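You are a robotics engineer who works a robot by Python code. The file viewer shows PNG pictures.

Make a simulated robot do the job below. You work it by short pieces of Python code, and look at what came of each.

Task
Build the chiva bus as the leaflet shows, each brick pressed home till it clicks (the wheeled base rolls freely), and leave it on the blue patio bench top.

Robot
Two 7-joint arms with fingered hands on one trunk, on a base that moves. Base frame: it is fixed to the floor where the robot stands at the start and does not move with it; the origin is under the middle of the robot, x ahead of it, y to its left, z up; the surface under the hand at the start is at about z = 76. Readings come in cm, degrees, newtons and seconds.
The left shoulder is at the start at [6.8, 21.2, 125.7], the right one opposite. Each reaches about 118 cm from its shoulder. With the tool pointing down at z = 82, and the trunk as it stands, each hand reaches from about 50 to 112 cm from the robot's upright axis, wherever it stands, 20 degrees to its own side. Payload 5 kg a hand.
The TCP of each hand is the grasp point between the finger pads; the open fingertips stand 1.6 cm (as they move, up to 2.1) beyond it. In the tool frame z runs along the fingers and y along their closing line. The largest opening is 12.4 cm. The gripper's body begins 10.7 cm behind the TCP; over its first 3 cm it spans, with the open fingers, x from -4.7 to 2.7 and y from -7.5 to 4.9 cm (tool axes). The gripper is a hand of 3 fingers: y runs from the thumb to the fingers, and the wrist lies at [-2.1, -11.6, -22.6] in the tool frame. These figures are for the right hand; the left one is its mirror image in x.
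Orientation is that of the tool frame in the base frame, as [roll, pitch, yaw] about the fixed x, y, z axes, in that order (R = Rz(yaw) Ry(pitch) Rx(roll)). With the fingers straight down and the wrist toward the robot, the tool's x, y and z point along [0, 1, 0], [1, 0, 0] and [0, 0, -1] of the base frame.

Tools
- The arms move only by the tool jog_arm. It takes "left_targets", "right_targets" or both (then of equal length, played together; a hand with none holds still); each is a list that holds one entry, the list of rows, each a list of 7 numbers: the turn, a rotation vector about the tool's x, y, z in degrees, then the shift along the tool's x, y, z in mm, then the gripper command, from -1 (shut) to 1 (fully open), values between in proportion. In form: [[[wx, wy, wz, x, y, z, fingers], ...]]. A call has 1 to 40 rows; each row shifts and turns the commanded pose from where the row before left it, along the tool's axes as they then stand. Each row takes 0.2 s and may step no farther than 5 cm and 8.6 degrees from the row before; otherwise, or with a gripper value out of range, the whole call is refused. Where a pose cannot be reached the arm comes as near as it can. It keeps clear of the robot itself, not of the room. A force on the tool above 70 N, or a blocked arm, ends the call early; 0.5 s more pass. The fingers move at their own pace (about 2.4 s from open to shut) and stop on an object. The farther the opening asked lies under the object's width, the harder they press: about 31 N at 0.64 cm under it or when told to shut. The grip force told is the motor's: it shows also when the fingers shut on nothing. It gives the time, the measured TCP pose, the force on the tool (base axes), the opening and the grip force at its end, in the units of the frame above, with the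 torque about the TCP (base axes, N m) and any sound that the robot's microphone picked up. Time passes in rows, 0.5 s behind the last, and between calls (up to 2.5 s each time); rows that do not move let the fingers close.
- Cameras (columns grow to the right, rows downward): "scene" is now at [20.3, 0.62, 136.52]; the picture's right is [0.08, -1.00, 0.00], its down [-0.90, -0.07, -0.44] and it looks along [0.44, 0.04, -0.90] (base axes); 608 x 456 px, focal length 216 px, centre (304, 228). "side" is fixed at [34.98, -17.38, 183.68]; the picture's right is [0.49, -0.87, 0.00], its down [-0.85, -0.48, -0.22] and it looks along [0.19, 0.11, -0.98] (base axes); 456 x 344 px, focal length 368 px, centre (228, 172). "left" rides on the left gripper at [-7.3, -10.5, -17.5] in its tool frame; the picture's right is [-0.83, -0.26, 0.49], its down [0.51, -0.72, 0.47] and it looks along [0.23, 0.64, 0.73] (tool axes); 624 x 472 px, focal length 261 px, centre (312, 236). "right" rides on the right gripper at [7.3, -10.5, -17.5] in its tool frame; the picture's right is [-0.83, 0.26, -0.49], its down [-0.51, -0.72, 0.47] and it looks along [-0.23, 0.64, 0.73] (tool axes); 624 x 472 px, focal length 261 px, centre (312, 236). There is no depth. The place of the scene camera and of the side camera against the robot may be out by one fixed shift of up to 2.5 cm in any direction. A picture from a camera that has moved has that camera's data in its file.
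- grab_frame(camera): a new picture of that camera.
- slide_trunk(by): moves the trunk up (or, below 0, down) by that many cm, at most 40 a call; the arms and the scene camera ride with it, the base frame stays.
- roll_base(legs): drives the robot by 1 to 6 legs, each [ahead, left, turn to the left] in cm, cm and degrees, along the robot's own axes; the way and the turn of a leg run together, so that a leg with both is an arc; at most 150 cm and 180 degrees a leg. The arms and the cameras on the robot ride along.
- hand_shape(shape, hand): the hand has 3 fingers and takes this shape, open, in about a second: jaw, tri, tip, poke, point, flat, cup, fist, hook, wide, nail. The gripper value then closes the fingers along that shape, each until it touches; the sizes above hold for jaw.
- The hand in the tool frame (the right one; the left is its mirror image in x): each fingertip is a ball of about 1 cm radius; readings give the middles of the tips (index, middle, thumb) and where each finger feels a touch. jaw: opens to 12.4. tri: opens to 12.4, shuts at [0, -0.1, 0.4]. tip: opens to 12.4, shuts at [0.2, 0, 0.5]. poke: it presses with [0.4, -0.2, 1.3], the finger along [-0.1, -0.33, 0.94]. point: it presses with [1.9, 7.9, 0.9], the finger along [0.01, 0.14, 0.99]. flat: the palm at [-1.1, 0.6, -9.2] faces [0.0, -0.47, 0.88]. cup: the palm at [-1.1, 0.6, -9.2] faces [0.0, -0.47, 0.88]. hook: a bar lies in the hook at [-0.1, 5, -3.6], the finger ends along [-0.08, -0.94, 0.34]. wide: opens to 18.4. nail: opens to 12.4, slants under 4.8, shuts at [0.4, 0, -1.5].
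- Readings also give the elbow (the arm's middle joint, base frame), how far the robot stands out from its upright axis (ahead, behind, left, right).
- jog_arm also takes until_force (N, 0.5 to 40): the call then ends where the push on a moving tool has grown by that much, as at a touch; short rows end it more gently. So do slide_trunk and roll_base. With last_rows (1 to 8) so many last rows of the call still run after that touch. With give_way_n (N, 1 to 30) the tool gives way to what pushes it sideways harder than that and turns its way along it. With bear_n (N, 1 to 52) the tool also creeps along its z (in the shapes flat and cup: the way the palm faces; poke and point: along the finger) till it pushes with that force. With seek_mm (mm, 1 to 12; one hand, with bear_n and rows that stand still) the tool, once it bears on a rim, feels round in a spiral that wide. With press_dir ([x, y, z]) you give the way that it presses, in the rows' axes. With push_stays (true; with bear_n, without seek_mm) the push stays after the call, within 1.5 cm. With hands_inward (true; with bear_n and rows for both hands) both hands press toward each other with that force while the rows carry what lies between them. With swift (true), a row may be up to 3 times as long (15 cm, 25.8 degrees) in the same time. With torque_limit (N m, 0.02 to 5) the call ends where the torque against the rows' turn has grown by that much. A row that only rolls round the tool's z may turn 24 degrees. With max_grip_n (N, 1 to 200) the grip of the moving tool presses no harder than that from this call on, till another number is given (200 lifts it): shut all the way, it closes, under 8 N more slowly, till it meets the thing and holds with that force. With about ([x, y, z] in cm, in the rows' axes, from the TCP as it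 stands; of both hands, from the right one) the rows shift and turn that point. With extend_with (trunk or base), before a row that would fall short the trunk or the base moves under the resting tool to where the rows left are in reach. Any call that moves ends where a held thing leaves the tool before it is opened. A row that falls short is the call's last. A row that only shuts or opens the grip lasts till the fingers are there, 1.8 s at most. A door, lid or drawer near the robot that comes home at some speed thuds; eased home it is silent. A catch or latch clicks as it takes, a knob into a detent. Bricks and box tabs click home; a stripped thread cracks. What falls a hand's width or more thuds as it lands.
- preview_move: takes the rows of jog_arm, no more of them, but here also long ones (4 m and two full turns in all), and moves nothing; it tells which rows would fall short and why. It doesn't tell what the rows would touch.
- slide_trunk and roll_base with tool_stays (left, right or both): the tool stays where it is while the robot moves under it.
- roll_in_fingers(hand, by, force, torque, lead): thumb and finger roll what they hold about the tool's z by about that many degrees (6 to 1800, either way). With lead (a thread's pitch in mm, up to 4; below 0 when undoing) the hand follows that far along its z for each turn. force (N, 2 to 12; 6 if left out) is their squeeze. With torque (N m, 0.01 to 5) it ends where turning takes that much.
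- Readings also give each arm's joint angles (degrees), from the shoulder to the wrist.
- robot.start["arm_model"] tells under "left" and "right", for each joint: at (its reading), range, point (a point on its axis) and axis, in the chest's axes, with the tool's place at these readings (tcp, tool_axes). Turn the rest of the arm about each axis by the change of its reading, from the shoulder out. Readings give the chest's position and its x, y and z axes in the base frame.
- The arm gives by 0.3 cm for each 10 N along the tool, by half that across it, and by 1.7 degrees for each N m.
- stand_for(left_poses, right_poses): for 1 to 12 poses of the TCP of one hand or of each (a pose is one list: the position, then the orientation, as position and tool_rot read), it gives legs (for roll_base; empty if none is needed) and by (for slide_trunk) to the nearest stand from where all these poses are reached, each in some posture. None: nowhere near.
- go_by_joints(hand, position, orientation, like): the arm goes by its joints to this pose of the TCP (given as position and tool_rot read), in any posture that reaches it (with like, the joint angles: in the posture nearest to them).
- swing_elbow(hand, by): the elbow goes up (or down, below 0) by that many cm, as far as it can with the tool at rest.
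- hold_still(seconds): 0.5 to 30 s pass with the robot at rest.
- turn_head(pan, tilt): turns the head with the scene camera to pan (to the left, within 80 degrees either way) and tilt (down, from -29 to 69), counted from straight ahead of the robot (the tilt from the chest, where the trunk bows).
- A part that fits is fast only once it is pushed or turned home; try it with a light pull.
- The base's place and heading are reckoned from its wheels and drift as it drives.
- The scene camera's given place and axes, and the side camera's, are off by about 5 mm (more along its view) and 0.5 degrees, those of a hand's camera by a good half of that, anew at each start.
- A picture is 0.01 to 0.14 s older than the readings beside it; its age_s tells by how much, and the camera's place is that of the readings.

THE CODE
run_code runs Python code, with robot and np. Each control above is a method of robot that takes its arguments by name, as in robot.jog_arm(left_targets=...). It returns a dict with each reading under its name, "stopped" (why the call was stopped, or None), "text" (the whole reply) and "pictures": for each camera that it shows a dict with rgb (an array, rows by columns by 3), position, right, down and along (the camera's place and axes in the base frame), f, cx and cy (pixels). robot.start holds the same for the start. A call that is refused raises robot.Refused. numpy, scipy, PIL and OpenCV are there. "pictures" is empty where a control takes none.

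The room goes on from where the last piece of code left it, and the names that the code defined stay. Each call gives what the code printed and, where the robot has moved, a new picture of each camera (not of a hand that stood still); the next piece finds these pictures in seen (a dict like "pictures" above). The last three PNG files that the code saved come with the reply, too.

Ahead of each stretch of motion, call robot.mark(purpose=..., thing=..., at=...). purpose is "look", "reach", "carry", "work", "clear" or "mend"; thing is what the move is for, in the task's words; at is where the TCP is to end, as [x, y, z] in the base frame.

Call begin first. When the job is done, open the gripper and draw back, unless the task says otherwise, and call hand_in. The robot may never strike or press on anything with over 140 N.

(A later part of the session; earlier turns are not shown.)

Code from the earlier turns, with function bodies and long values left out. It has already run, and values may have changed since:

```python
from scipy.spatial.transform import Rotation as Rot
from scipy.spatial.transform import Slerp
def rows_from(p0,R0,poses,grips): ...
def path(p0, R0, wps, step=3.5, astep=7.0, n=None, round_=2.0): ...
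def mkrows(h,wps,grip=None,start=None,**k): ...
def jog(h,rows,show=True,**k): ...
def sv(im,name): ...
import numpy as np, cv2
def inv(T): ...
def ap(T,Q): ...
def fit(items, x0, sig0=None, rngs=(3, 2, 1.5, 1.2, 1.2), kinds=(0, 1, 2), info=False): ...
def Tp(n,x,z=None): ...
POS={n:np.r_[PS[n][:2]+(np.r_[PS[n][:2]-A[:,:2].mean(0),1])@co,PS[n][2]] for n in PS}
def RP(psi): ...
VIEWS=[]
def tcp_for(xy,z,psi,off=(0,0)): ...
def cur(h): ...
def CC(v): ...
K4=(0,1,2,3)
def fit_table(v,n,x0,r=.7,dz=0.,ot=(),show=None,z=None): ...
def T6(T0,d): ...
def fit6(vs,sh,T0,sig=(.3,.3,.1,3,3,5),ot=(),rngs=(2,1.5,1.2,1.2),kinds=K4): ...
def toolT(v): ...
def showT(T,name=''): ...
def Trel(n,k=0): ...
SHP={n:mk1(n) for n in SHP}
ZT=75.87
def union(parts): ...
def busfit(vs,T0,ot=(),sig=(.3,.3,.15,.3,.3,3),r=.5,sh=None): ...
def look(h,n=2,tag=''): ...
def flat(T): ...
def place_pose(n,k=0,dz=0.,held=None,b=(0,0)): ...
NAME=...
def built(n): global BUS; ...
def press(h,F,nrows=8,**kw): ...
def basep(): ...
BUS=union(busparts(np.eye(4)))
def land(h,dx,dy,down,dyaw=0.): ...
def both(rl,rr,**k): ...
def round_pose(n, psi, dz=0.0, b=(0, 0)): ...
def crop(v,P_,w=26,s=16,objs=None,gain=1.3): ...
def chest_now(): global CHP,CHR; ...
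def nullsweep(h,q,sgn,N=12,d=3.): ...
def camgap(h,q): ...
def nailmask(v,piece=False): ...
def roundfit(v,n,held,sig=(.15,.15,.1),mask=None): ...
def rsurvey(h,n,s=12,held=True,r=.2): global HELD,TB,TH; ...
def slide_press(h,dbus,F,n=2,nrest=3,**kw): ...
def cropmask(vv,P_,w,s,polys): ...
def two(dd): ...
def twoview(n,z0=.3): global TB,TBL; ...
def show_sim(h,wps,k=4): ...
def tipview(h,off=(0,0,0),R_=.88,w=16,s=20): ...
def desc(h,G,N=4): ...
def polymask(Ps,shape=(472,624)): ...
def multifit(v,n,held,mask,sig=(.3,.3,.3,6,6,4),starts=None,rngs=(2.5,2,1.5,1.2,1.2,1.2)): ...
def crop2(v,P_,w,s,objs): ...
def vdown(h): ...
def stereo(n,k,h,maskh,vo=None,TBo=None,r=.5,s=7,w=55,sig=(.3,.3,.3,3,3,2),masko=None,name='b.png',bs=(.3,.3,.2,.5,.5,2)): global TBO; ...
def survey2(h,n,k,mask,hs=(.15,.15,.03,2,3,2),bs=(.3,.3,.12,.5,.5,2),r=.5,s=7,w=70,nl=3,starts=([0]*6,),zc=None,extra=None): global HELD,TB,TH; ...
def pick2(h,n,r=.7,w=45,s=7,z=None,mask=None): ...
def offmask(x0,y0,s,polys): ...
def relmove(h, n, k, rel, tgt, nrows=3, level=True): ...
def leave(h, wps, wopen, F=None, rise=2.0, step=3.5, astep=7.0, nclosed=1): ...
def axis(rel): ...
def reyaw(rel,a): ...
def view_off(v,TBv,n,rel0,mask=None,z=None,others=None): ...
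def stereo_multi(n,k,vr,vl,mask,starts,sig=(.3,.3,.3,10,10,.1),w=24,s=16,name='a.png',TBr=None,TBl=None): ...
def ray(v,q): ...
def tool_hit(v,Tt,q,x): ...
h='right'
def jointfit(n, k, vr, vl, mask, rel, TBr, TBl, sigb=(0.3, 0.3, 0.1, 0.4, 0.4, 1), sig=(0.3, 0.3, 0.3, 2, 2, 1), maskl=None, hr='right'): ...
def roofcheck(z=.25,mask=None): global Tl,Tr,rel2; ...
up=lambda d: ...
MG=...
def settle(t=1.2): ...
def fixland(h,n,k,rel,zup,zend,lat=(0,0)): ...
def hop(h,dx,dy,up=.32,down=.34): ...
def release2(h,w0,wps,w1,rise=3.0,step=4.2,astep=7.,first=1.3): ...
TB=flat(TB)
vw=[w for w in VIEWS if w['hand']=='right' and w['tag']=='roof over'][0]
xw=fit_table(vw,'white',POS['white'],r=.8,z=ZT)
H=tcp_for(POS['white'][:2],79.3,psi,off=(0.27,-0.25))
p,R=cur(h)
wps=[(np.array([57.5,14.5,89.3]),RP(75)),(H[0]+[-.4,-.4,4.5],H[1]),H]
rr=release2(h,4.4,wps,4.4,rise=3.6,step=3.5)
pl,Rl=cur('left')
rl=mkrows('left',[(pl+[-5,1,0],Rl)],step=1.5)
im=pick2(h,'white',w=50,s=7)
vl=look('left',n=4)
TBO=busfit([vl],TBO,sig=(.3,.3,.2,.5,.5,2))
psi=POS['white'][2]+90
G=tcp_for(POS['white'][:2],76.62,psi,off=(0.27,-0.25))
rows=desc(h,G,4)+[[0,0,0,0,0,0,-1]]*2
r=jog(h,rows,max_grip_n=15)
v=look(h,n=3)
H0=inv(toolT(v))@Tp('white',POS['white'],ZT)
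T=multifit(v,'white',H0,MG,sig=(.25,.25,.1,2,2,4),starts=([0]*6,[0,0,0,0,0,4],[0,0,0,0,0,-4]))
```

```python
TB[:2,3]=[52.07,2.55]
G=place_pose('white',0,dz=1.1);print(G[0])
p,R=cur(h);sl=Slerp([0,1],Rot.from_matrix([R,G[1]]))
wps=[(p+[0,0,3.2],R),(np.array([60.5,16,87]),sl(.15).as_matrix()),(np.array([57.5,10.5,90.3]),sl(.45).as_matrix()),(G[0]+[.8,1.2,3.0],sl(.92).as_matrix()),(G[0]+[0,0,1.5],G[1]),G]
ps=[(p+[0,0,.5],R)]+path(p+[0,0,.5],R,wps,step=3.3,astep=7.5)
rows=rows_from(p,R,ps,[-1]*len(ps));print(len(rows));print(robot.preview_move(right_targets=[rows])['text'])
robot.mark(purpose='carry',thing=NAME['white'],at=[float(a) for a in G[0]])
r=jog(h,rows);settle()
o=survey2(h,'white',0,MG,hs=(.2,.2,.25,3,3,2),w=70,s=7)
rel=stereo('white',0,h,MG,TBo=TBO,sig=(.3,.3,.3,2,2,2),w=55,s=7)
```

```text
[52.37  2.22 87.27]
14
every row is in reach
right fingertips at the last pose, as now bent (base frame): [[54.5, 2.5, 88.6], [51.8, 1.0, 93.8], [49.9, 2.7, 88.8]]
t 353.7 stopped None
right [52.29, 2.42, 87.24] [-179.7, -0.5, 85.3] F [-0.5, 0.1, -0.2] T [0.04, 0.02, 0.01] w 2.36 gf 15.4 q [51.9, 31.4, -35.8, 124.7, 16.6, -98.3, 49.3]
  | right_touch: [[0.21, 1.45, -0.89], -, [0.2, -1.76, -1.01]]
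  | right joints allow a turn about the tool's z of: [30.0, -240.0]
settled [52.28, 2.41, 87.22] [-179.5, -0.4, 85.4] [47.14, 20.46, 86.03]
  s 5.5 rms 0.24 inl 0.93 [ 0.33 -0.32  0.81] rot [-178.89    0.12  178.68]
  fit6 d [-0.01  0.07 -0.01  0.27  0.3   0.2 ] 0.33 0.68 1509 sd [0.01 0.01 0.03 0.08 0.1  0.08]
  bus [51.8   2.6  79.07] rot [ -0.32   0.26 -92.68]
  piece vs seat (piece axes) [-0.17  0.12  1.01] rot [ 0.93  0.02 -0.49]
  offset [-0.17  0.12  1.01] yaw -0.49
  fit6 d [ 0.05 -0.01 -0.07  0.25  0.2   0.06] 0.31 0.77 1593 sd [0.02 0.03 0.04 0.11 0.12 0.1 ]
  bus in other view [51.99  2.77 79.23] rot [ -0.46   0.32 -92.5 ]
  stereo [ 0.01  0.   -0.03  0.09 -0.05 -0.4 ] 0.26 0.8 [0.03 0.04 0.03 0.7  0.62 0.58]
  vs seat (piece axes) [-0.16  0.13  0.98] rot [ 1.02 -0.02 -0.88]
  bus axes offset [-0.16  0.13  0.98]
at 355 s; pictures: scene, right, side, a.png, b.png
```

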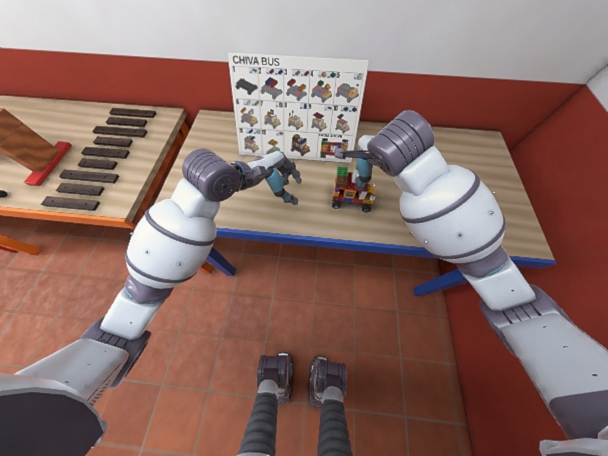

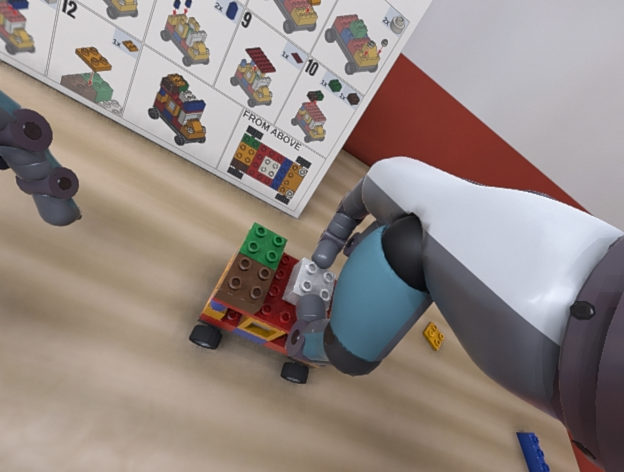

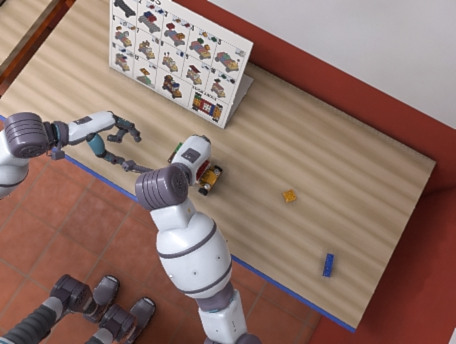

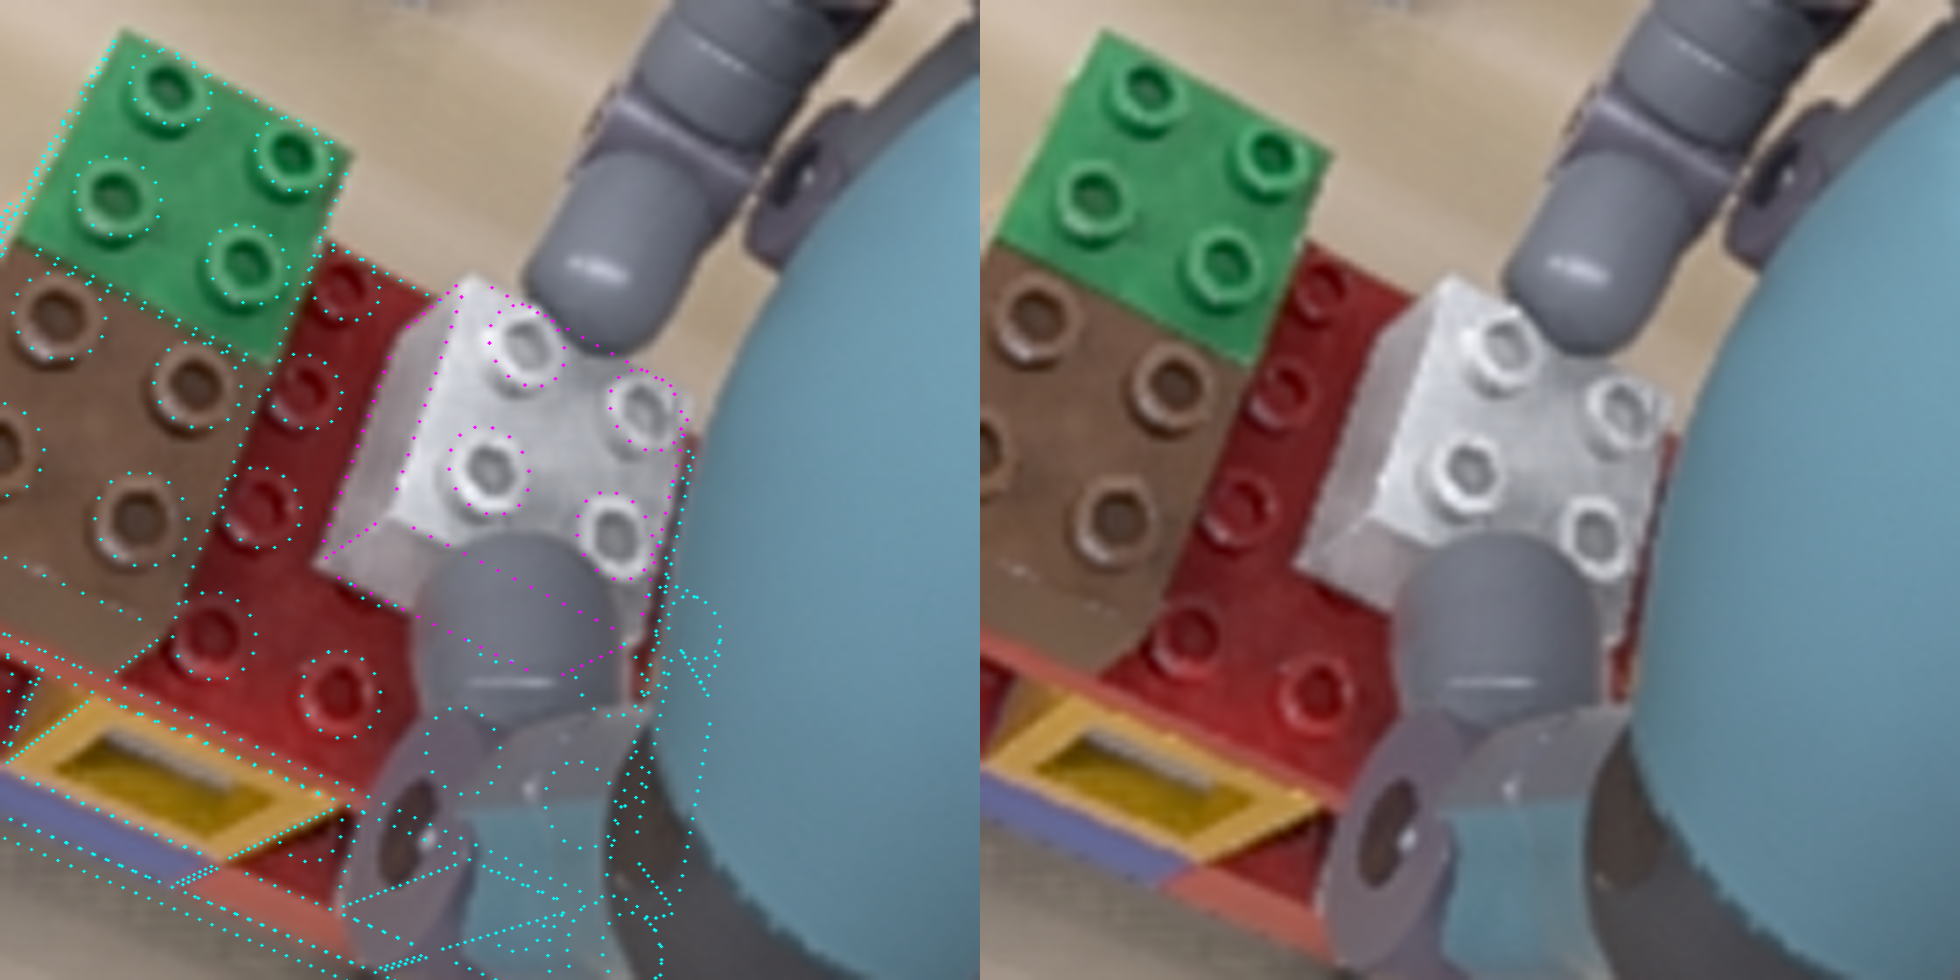

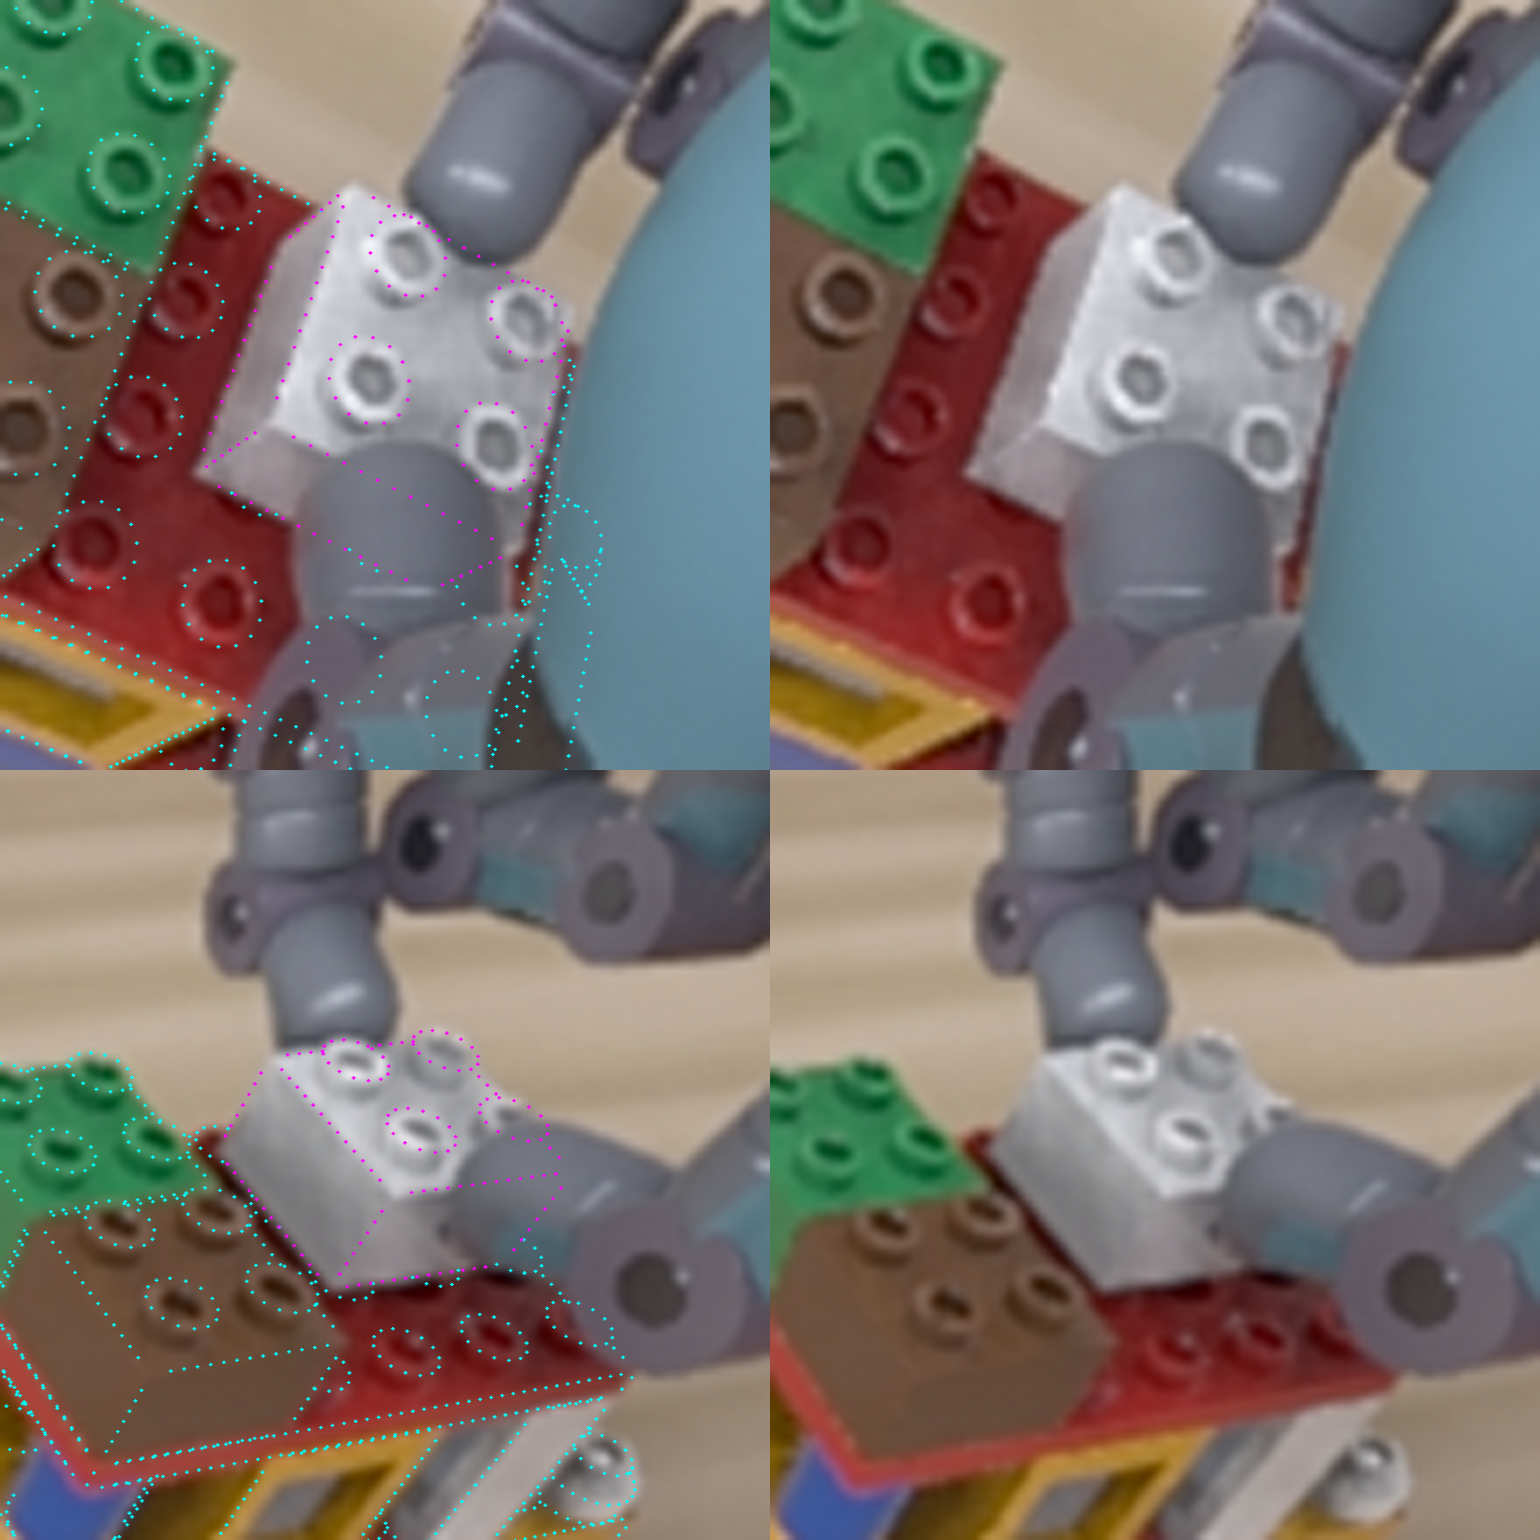

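```python
rows=relmove(h,'white',0,rel,[0.0,0,.62],nrows=3);print(np.round(rows,2))
robot.mark(purpose='carry',thing=NAME['white'],at=[52.15,2.25,86.85])
r=jog(h,rows);settle(.8)
o=survey2(h,'white',0,MG,hs=(.15,.15,.1,2,2,2),w=70,s=7)
rel=stereo('white',0,h,MG,TBo=TBO,sig=(.3,.3,.3,2,2,2),w=45,s=8)
```

```text
[[ 0.61 -0.   -0.53 -0.94 -0.62  1.09 -1.  ]
 [ 0.41 -0.   -0.35 -0.63 -0.4   1.46 -1.  ]
 [ 0.    0.    0.   -0.01  0.03  1.09 -1.  ]]
t 355.9 stopped None
right [52.23, 2.11, 86.85] [-178.8, -0.4, 86.2] F [0.1, -0.1, -0.2] T [-0.03, -0.02, 0.0] w 2.36 gf 15.3 q [51.8, 31.7, -35.7, 124.3, 17.7, -98.0, 48.4]
  | right_touch: [[0.22, 1.36, -0.87], -, [0.23, -1.85, -0.98]]
  | right joints allow a turn about the tool's z of: [30.0, -240.0]
settled [52.23, 2.11, 86.85] [-178.8, -0.4, 86.2] [47.14, 20.46, 86.03]
  s 5.5 rms 0.23 inl 0.94 [ 0.33 -0.31  0.81] rot [-178.69    0.22  178.41]
  fit6 d [-0.07 -0.12 -0.07 -0.94  0.42 -0.74] 0.32 0.71 1500 sd [0.01 0.01 0.03 0.09 0.11 0.09]
  bus [51.88  2.37 79.01] rot [ -0.37  -0.96 -93.41]
  piece vs seat (piece axes) [ 0.01 -0.02  0.7 ] rot [0.4  1.06 1.32]
  offset [ 0.01 -0.02  0.7 ] yaw 1.32
  fit6 d [ 0.01  0.02  0.02 -0.02 -0.01 -0.02] 0.31 0.77 1573 sd [0.02 0.03 0.04 0.11 0.12 0.1 ]
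  bus in other view [51.99  2.77 79.24] rot [ -0.45   0.3  -92.52]
  stereo [ 0.03  0.05 -0.09  0.15 -0.06 -0.35] 0.27 0.81 [0.03 0.04 0.03 0.72 0.63 0.59]
  vs seat (piece axes) [0.04 0.03 0.61] rot [0.55 1.   0.97]
  bus axes offset [0.04 0.03 0.61]
at 357 s; pictures: scene, right, side, a.png, b.png
```

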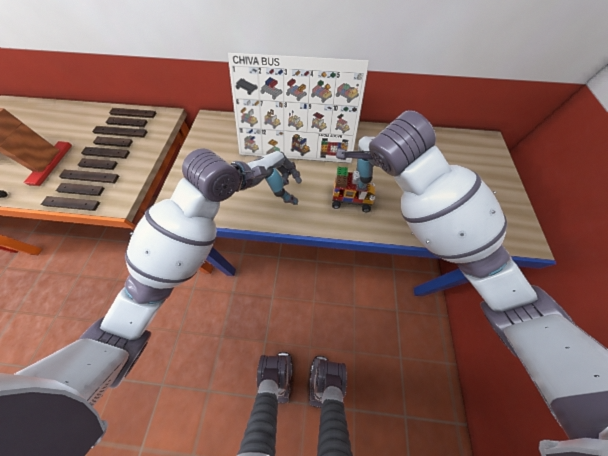

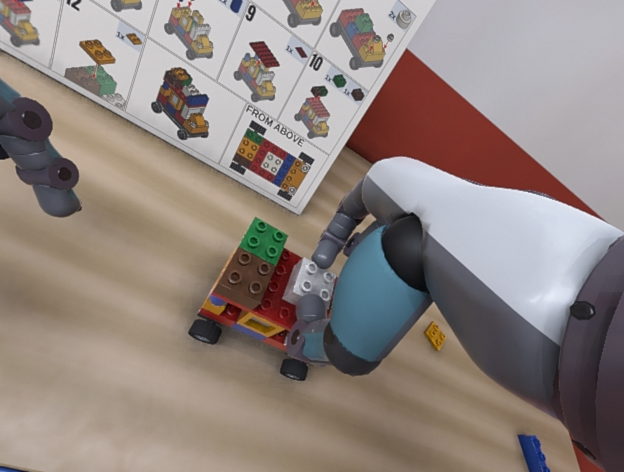

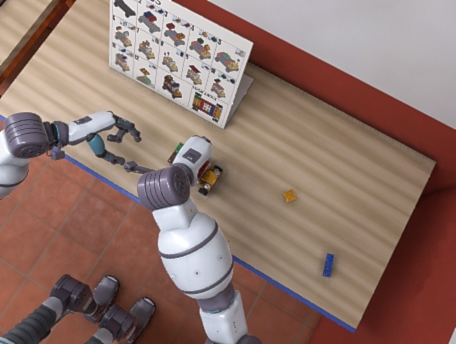

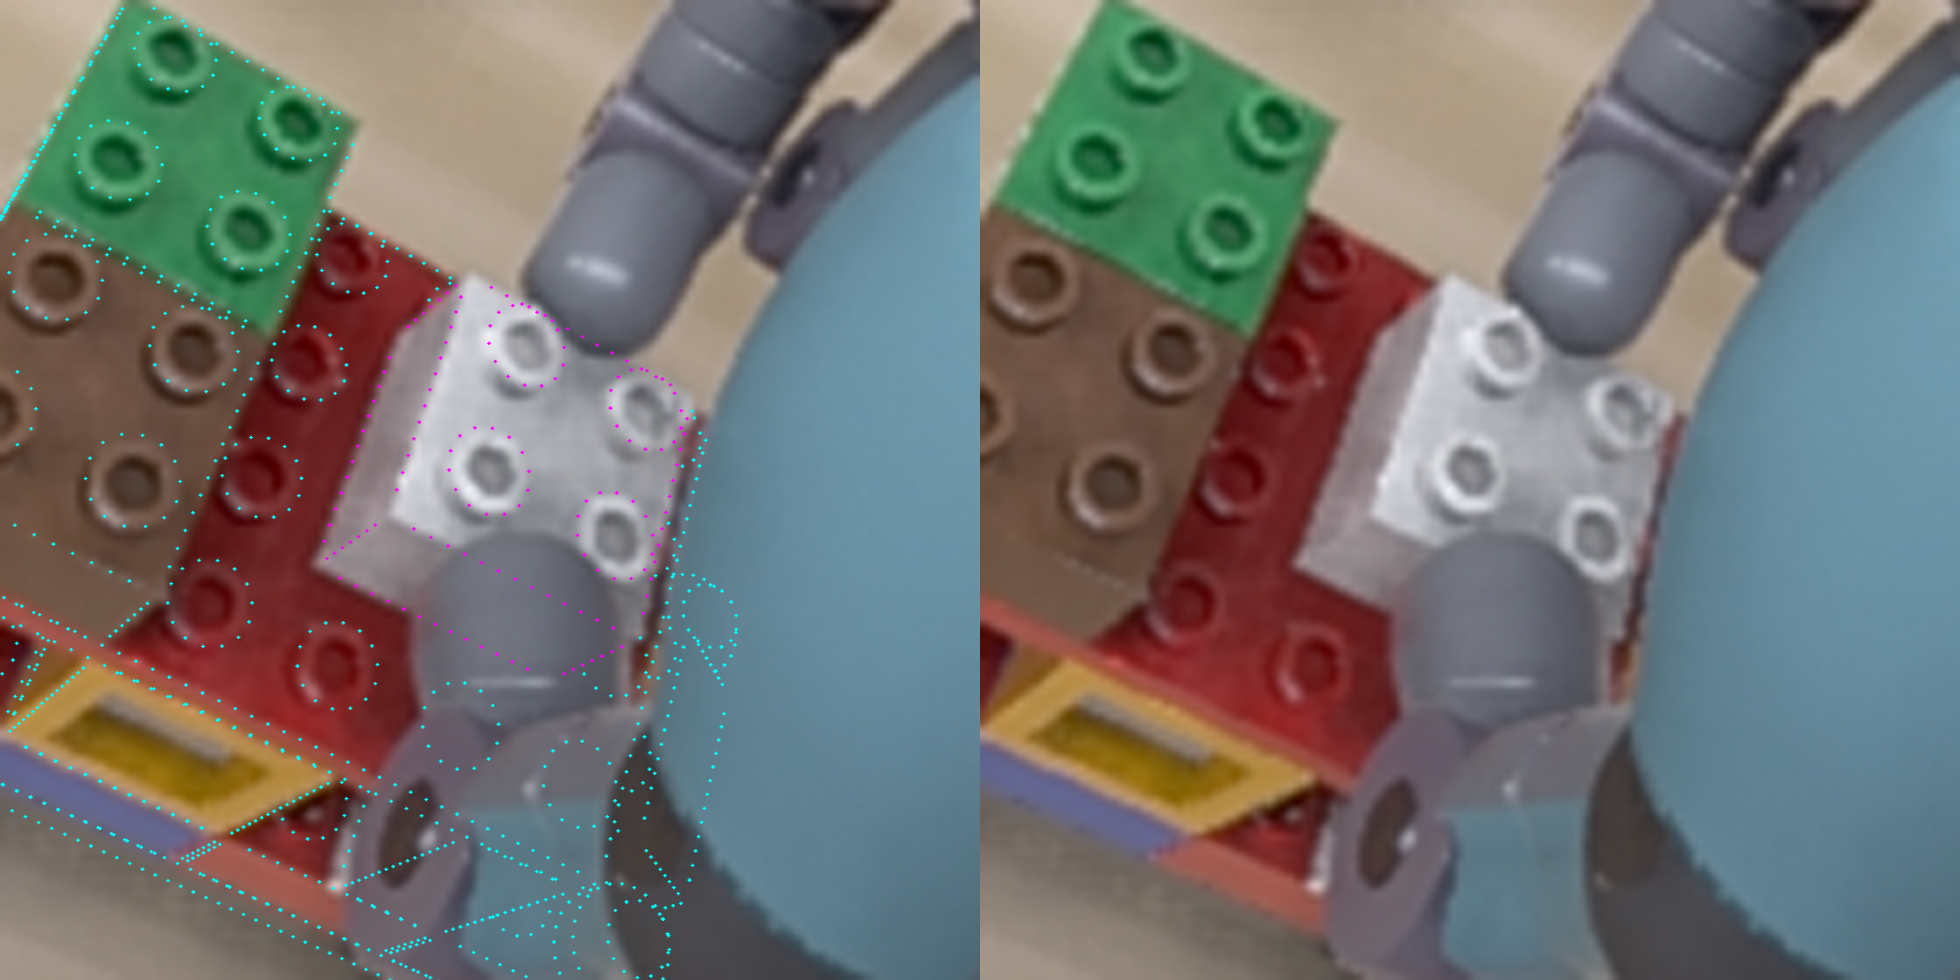

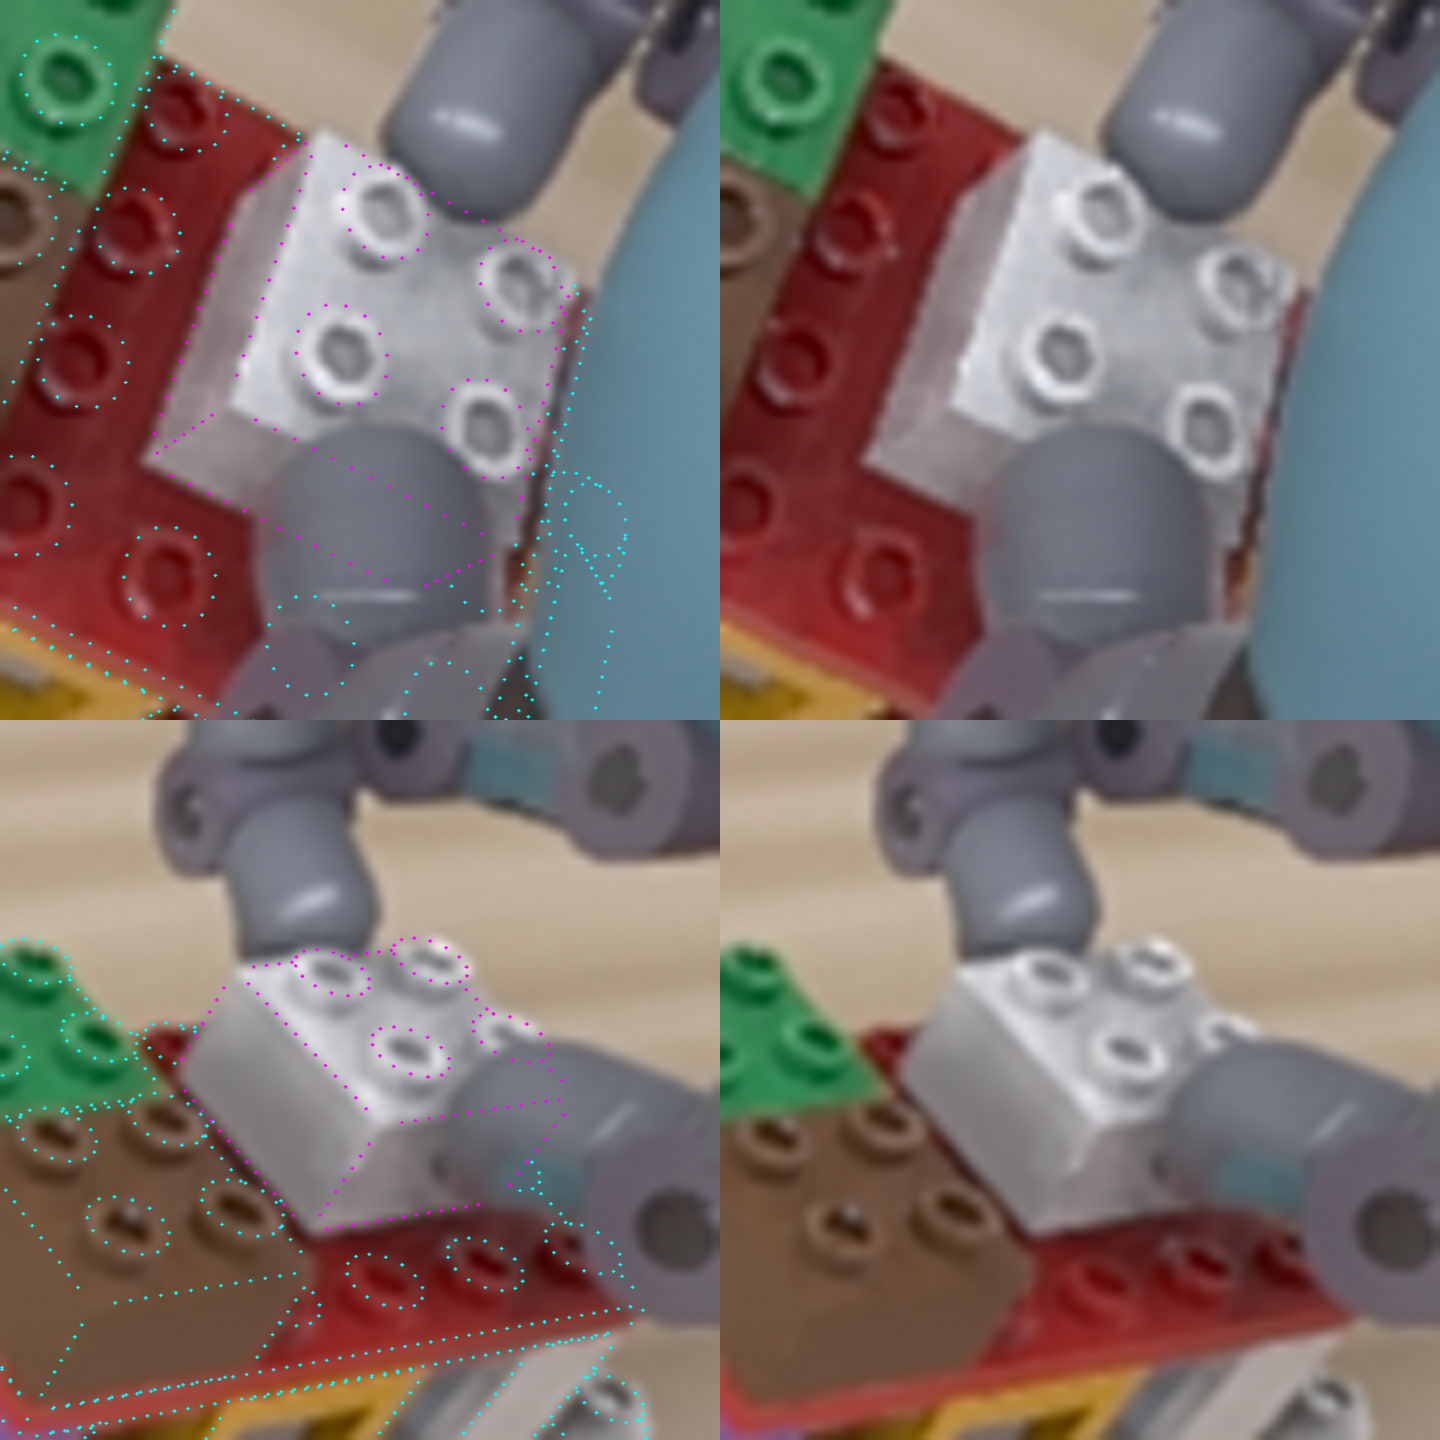

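```python
robot.mark(purpose='carry',thing=NAME['white'],at=[52.2,2.13,86.55])
r=land(h,-.02,-.02,.33,dyaw=-.5)
o=survey2(h,'white',0,MG,hs=(.15,.15,.1,2,2,2),w=70,s=7)
rel=stereo('white',0,h,MG,TBo=TBO,sig=(.3,.3,.3,2,2,2),w=45,s=8)
```

```text
t 357.5 stopped None
right [52.14, 2.12, 86.62] [-178.2, -0.2, 85.7] F [2.0, 0.2, 2.8] T [-0.01, -0.03, 0.04] w 2.39 gf 15.1 q [51.7, 31.5, -35.7, 124.1, 17.6, -98.3, 48.7]
  | right_touch: [[0.21, 1.4, -0.92], -, [0.23, -1.82, -1.02]]
  | right joints allow a turn about the tool's z of: [30.0, -240.0]
  s 5.5 rms 0.22 inl 0.92 [ 0.35 -0.31  0.81] rot [-178.75   -0.61  178.41]
  fit6 d [0.02 0.05 0.   0.27 0.32 0.81] 0.33 0.7 1479 sd [0.01 0.01 0.03 0.08 0.1  0.09]
  bus [51.88  2.48 79.01] rot [ -0.33   0.25 -92.6 ]
  piece vs seat (piece axes) [-0.06 -0.05  0.45] rot [-0.21  0.58  0.01]
  offset [-0.06 -0.05  0.45] yaw 0.01
  fit6 d [ 0.01  0.03  0.02 -0.03 -0.15  0.02] 0.31 0.77 1568 sd [0.02 0.03 0.04 0.11 0.12 0.1 ]
  bus in other view [51.97  2.71 79.26] rot [ -0.3    0.28 -92.49]
  stereo [ 0.02  0.04 -0.07  0.3   0.13 -0.19] 0.26 0.82 [0.03 0.04 0.03 0.72 0.61 0.6 ]
  vs seat (piece axes) [-0.05 -0.01  0.38] rot [ 0.1   0.71 -0.18]
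  bus axes offset [-0.05 -0.01  0.38]
at 357 s; pictures: scene, side, a.png, b.png
```

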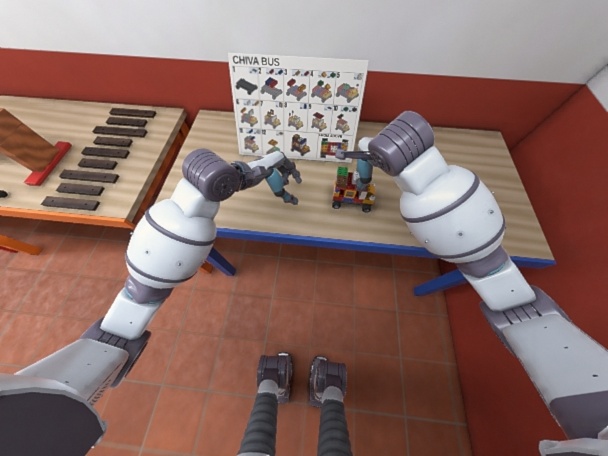

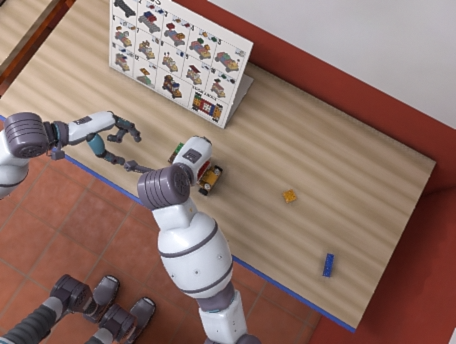

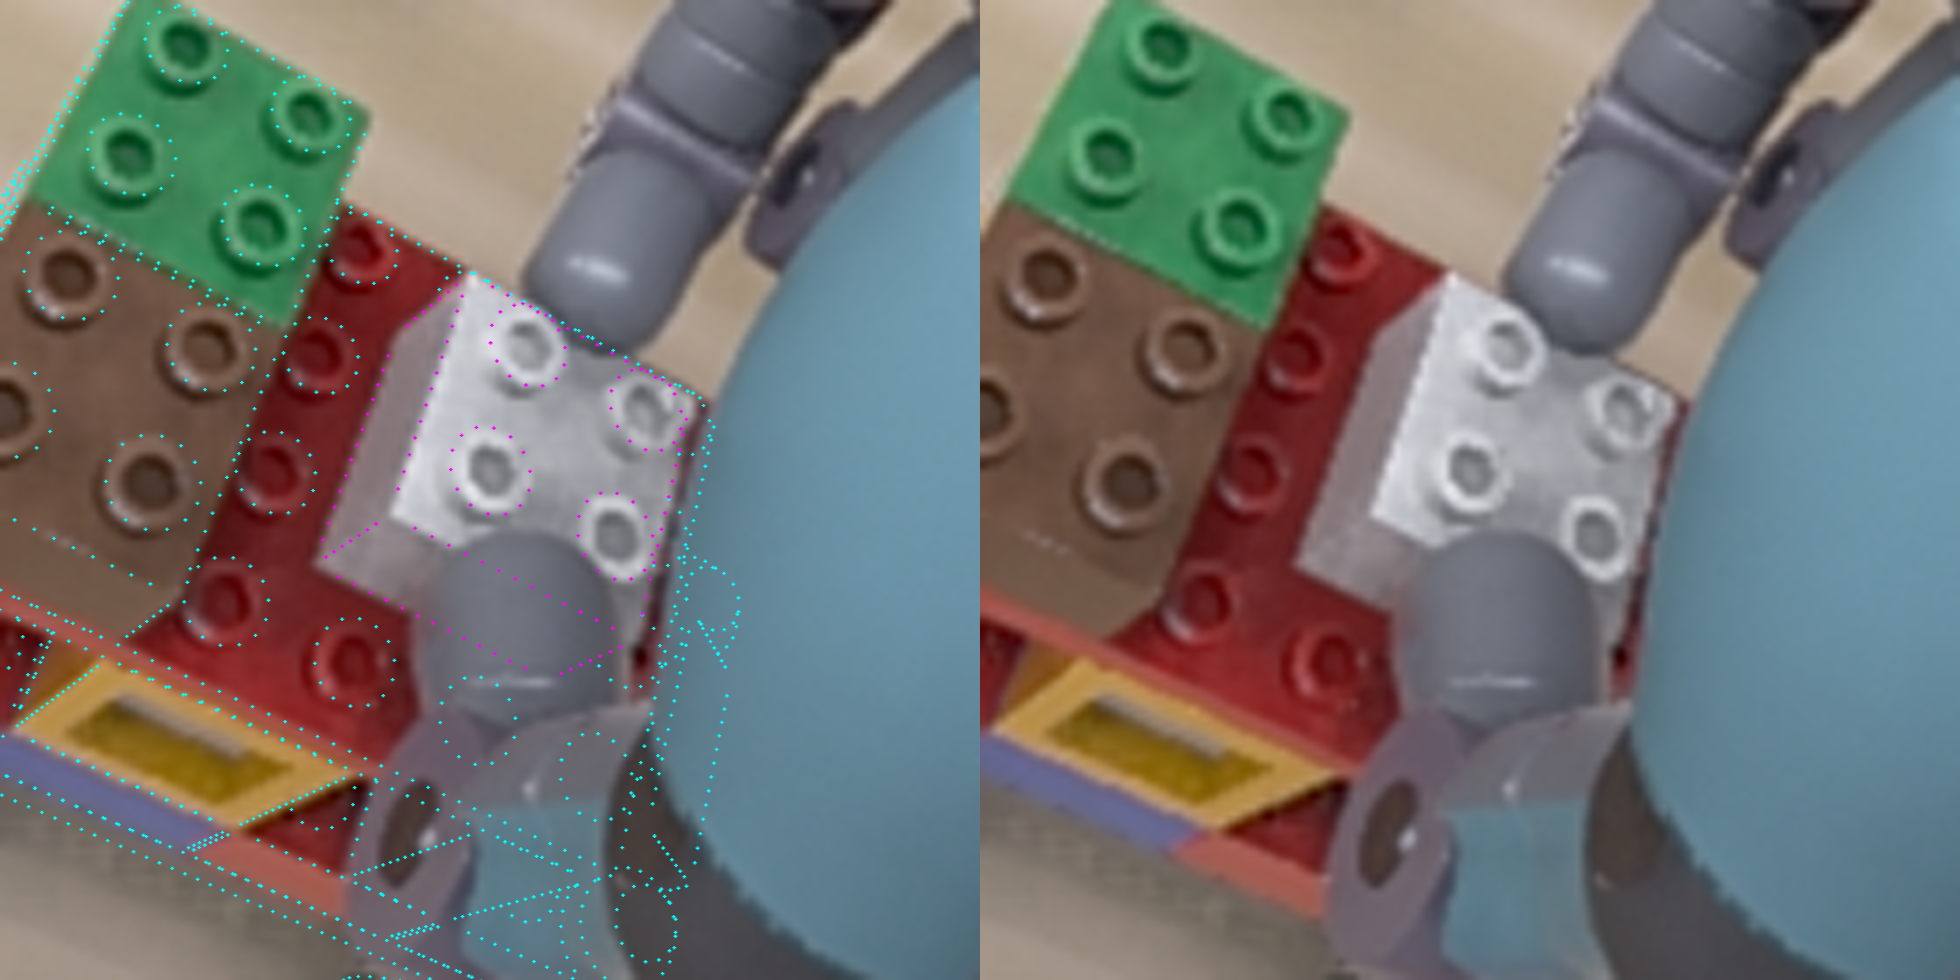

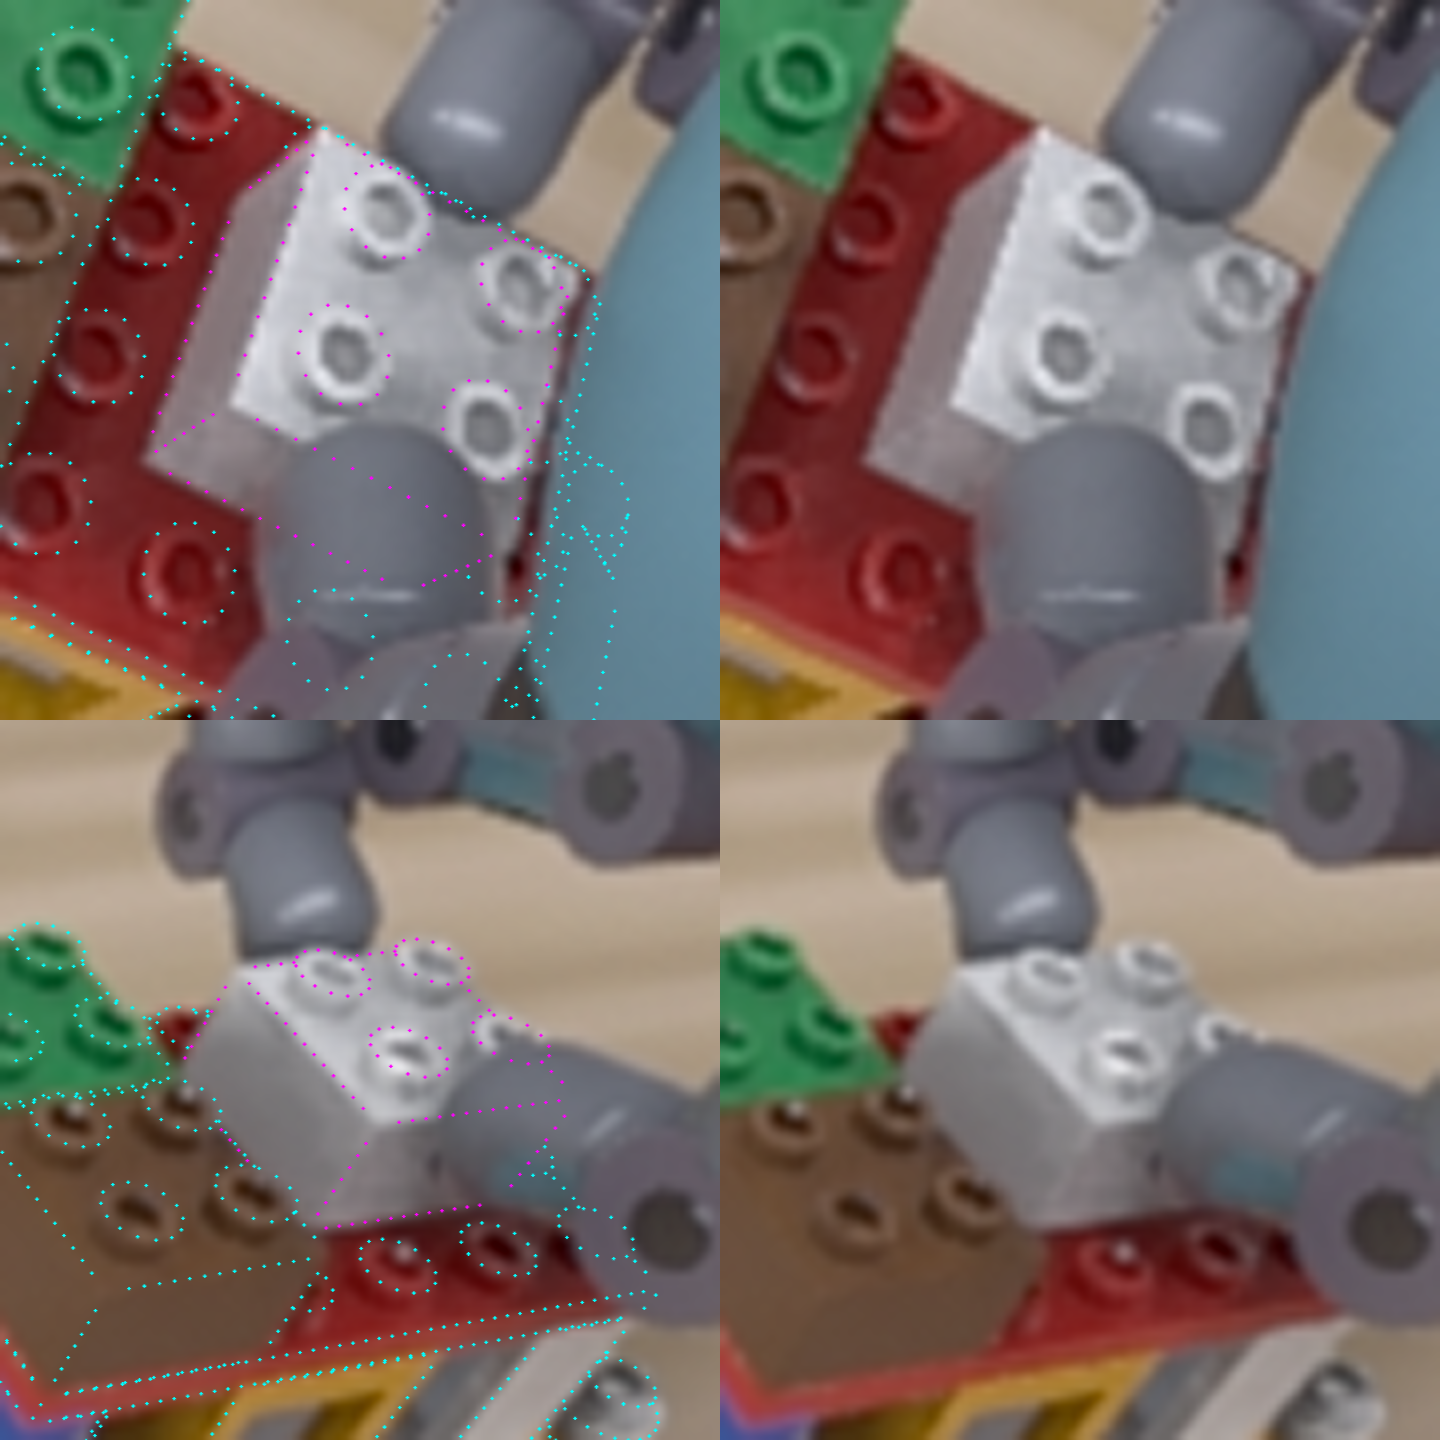

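```python
def localbus(names): return union([(SHP[m],Trel(m,KK.get(m,0) if 'KK' in globals() else 0)) for m in names])
LOC=localbus(['roof','green2','brown'])
def localfit(n,k,vr,vl,mask,rel,TBr,TBl,sh,maskl=None,sig=(.3,.3,.3,2,2,2)):
    m=vr['mask'];vr['mask']=cv2.dilate(np.maximum(m,mask),np.ones((3,3),np.uint8))
    if maskl is not None: vl['mask']=np.maximum(vl['mask'],maskl)
    sb=(.15,.15,.05,.15,.15,.5)
    Tr=fit6([vr],sh,TBr,sb,ot=[(SHP[n],TBr@Trel(n,k)@rel)],rngs=(1.5,1.2,1.2,1.,1.));Tl=fit6([vl],sh,TBl,sb,ot=[(SHP[n],TBl@Trel(n,k)@rel)],rngs=(1.5,1.2,1.2,1.,1.))
    vr['mask']=mask;c,co=CC(vr),CC(vl)
    f=lambda d:[(cc,SHP[n],Tb@Trel(n,k)@T6(rel,d),[(BUS,Tb)]) for cc,Tb in [(c,Tr),(co,Tl)]]
    d,st=fit(f,np.zeros(6),sig,rngs=(2,1.5,1.5,1.2,1.2,1.2),kinds=K4);showT(T6(rel,d),'local rms %.2f inl %.2f'%(st['rms'],st['inl']))
    vr['mask']=m;return T6(rel,d)
vr=look('right',n=8);vl=look('left',n=8)
r3=localfit('white',0,vr,vl,MG,rel,TB,TBO,LOC)
```

```text
  fit6 d [ 0.01 -0.02 -0.01 -0.07 -0.02 -0.04] 0.31 0.77 663 sd [0.03 0.02 0.03 0.14 0.14 0.16]
  fit6 d [ 0.03 -0.06 -0.02 -0.05  0.   -0.03] 0.3 0.7 642 sd [0.04 0.05 0.04 0.13 0.14 0.22]
  local rms 0.26 inl 0.83 [-0.04  0.    0.36] rot [ 0.25  0.79 -0.19]
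at 357 s; pictures: none, as the robot has not moved
```

```python
robot.mark(purpose='work',thing=NAME['white'],at=[52.15,2.1,86.1])
ok=press('right',16,9,press_dir=vdown('right'))
o=survey2(h,'white',0,MG,hs=(.15,.15,.3,2,2,2),w=70,s=7)
rel=stereo('white',0,h,MG,TBo=TBO,sig=(.3,.3,.3,2,2,2),w=45,s=8)
```

```text
t 359.4 stopped None
right [52.09, 2.15, 86.15] [-178.7, -0.4, 85.7] F [0.1, 0.0, 15.8] T [-0.01, 0.01, 0.0] w 2.51 gf 14.7 q [51.1, 31.6, -35.7, 123.8, 17.1, -97.2, 48.7]
  | right_touch: [[0.1, 1.34, -0.91], -, [0.16, -1.79, -1.05]]
  | right joints allow a turn about the tool's z of: [30.0, -240.0]
  | heard: click
CLICK
  s 5.6 rms 0.22 inl 0.95 [ 0.33 -0.26  0.67] rot [-178.52   -0.2   178.5 ]
  fit6 d [-0.1   0.05  0.06  0.29  0.32 -0.09] 0.33 0.7 1446 sd [0.01 0.01 0.03 0.08 0.1  0.09]
  bus [51.84  2.51 79.06] rot [ -0.33   0.27 -92.69]
  piece vs seat (piece axes) [-0.06 -0.    0.04] rot [0.48 0.35 0.01]
  offset [-0.06 -0.    0.04] yaw 0.01
  fit6 d [-0.04  0.05  0.03  0.11  0.15 -0.02] 0.31 0.77 1568 sd [0.02 0.03 0.04 0.12 0.12 0.1 ]
  bus in other view [51.99  2.58 79.29] rot [ -0.45   0.38 -92.51]
  stereo [ 0.01  0.02 -0.01  0.31 -0.13  0.1 ] 0.26 0.78 [0.03 0.04 0.03 0.73 0.64 0.62]
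  vs seat (piece axes) [-0.05  0.01  0.02] rot [0.79 0.22 0.11]
  bus axes offset [-0.05  0.01  0.02]
at 359 s; pictures: scene, right, side, a.png, b.png
```

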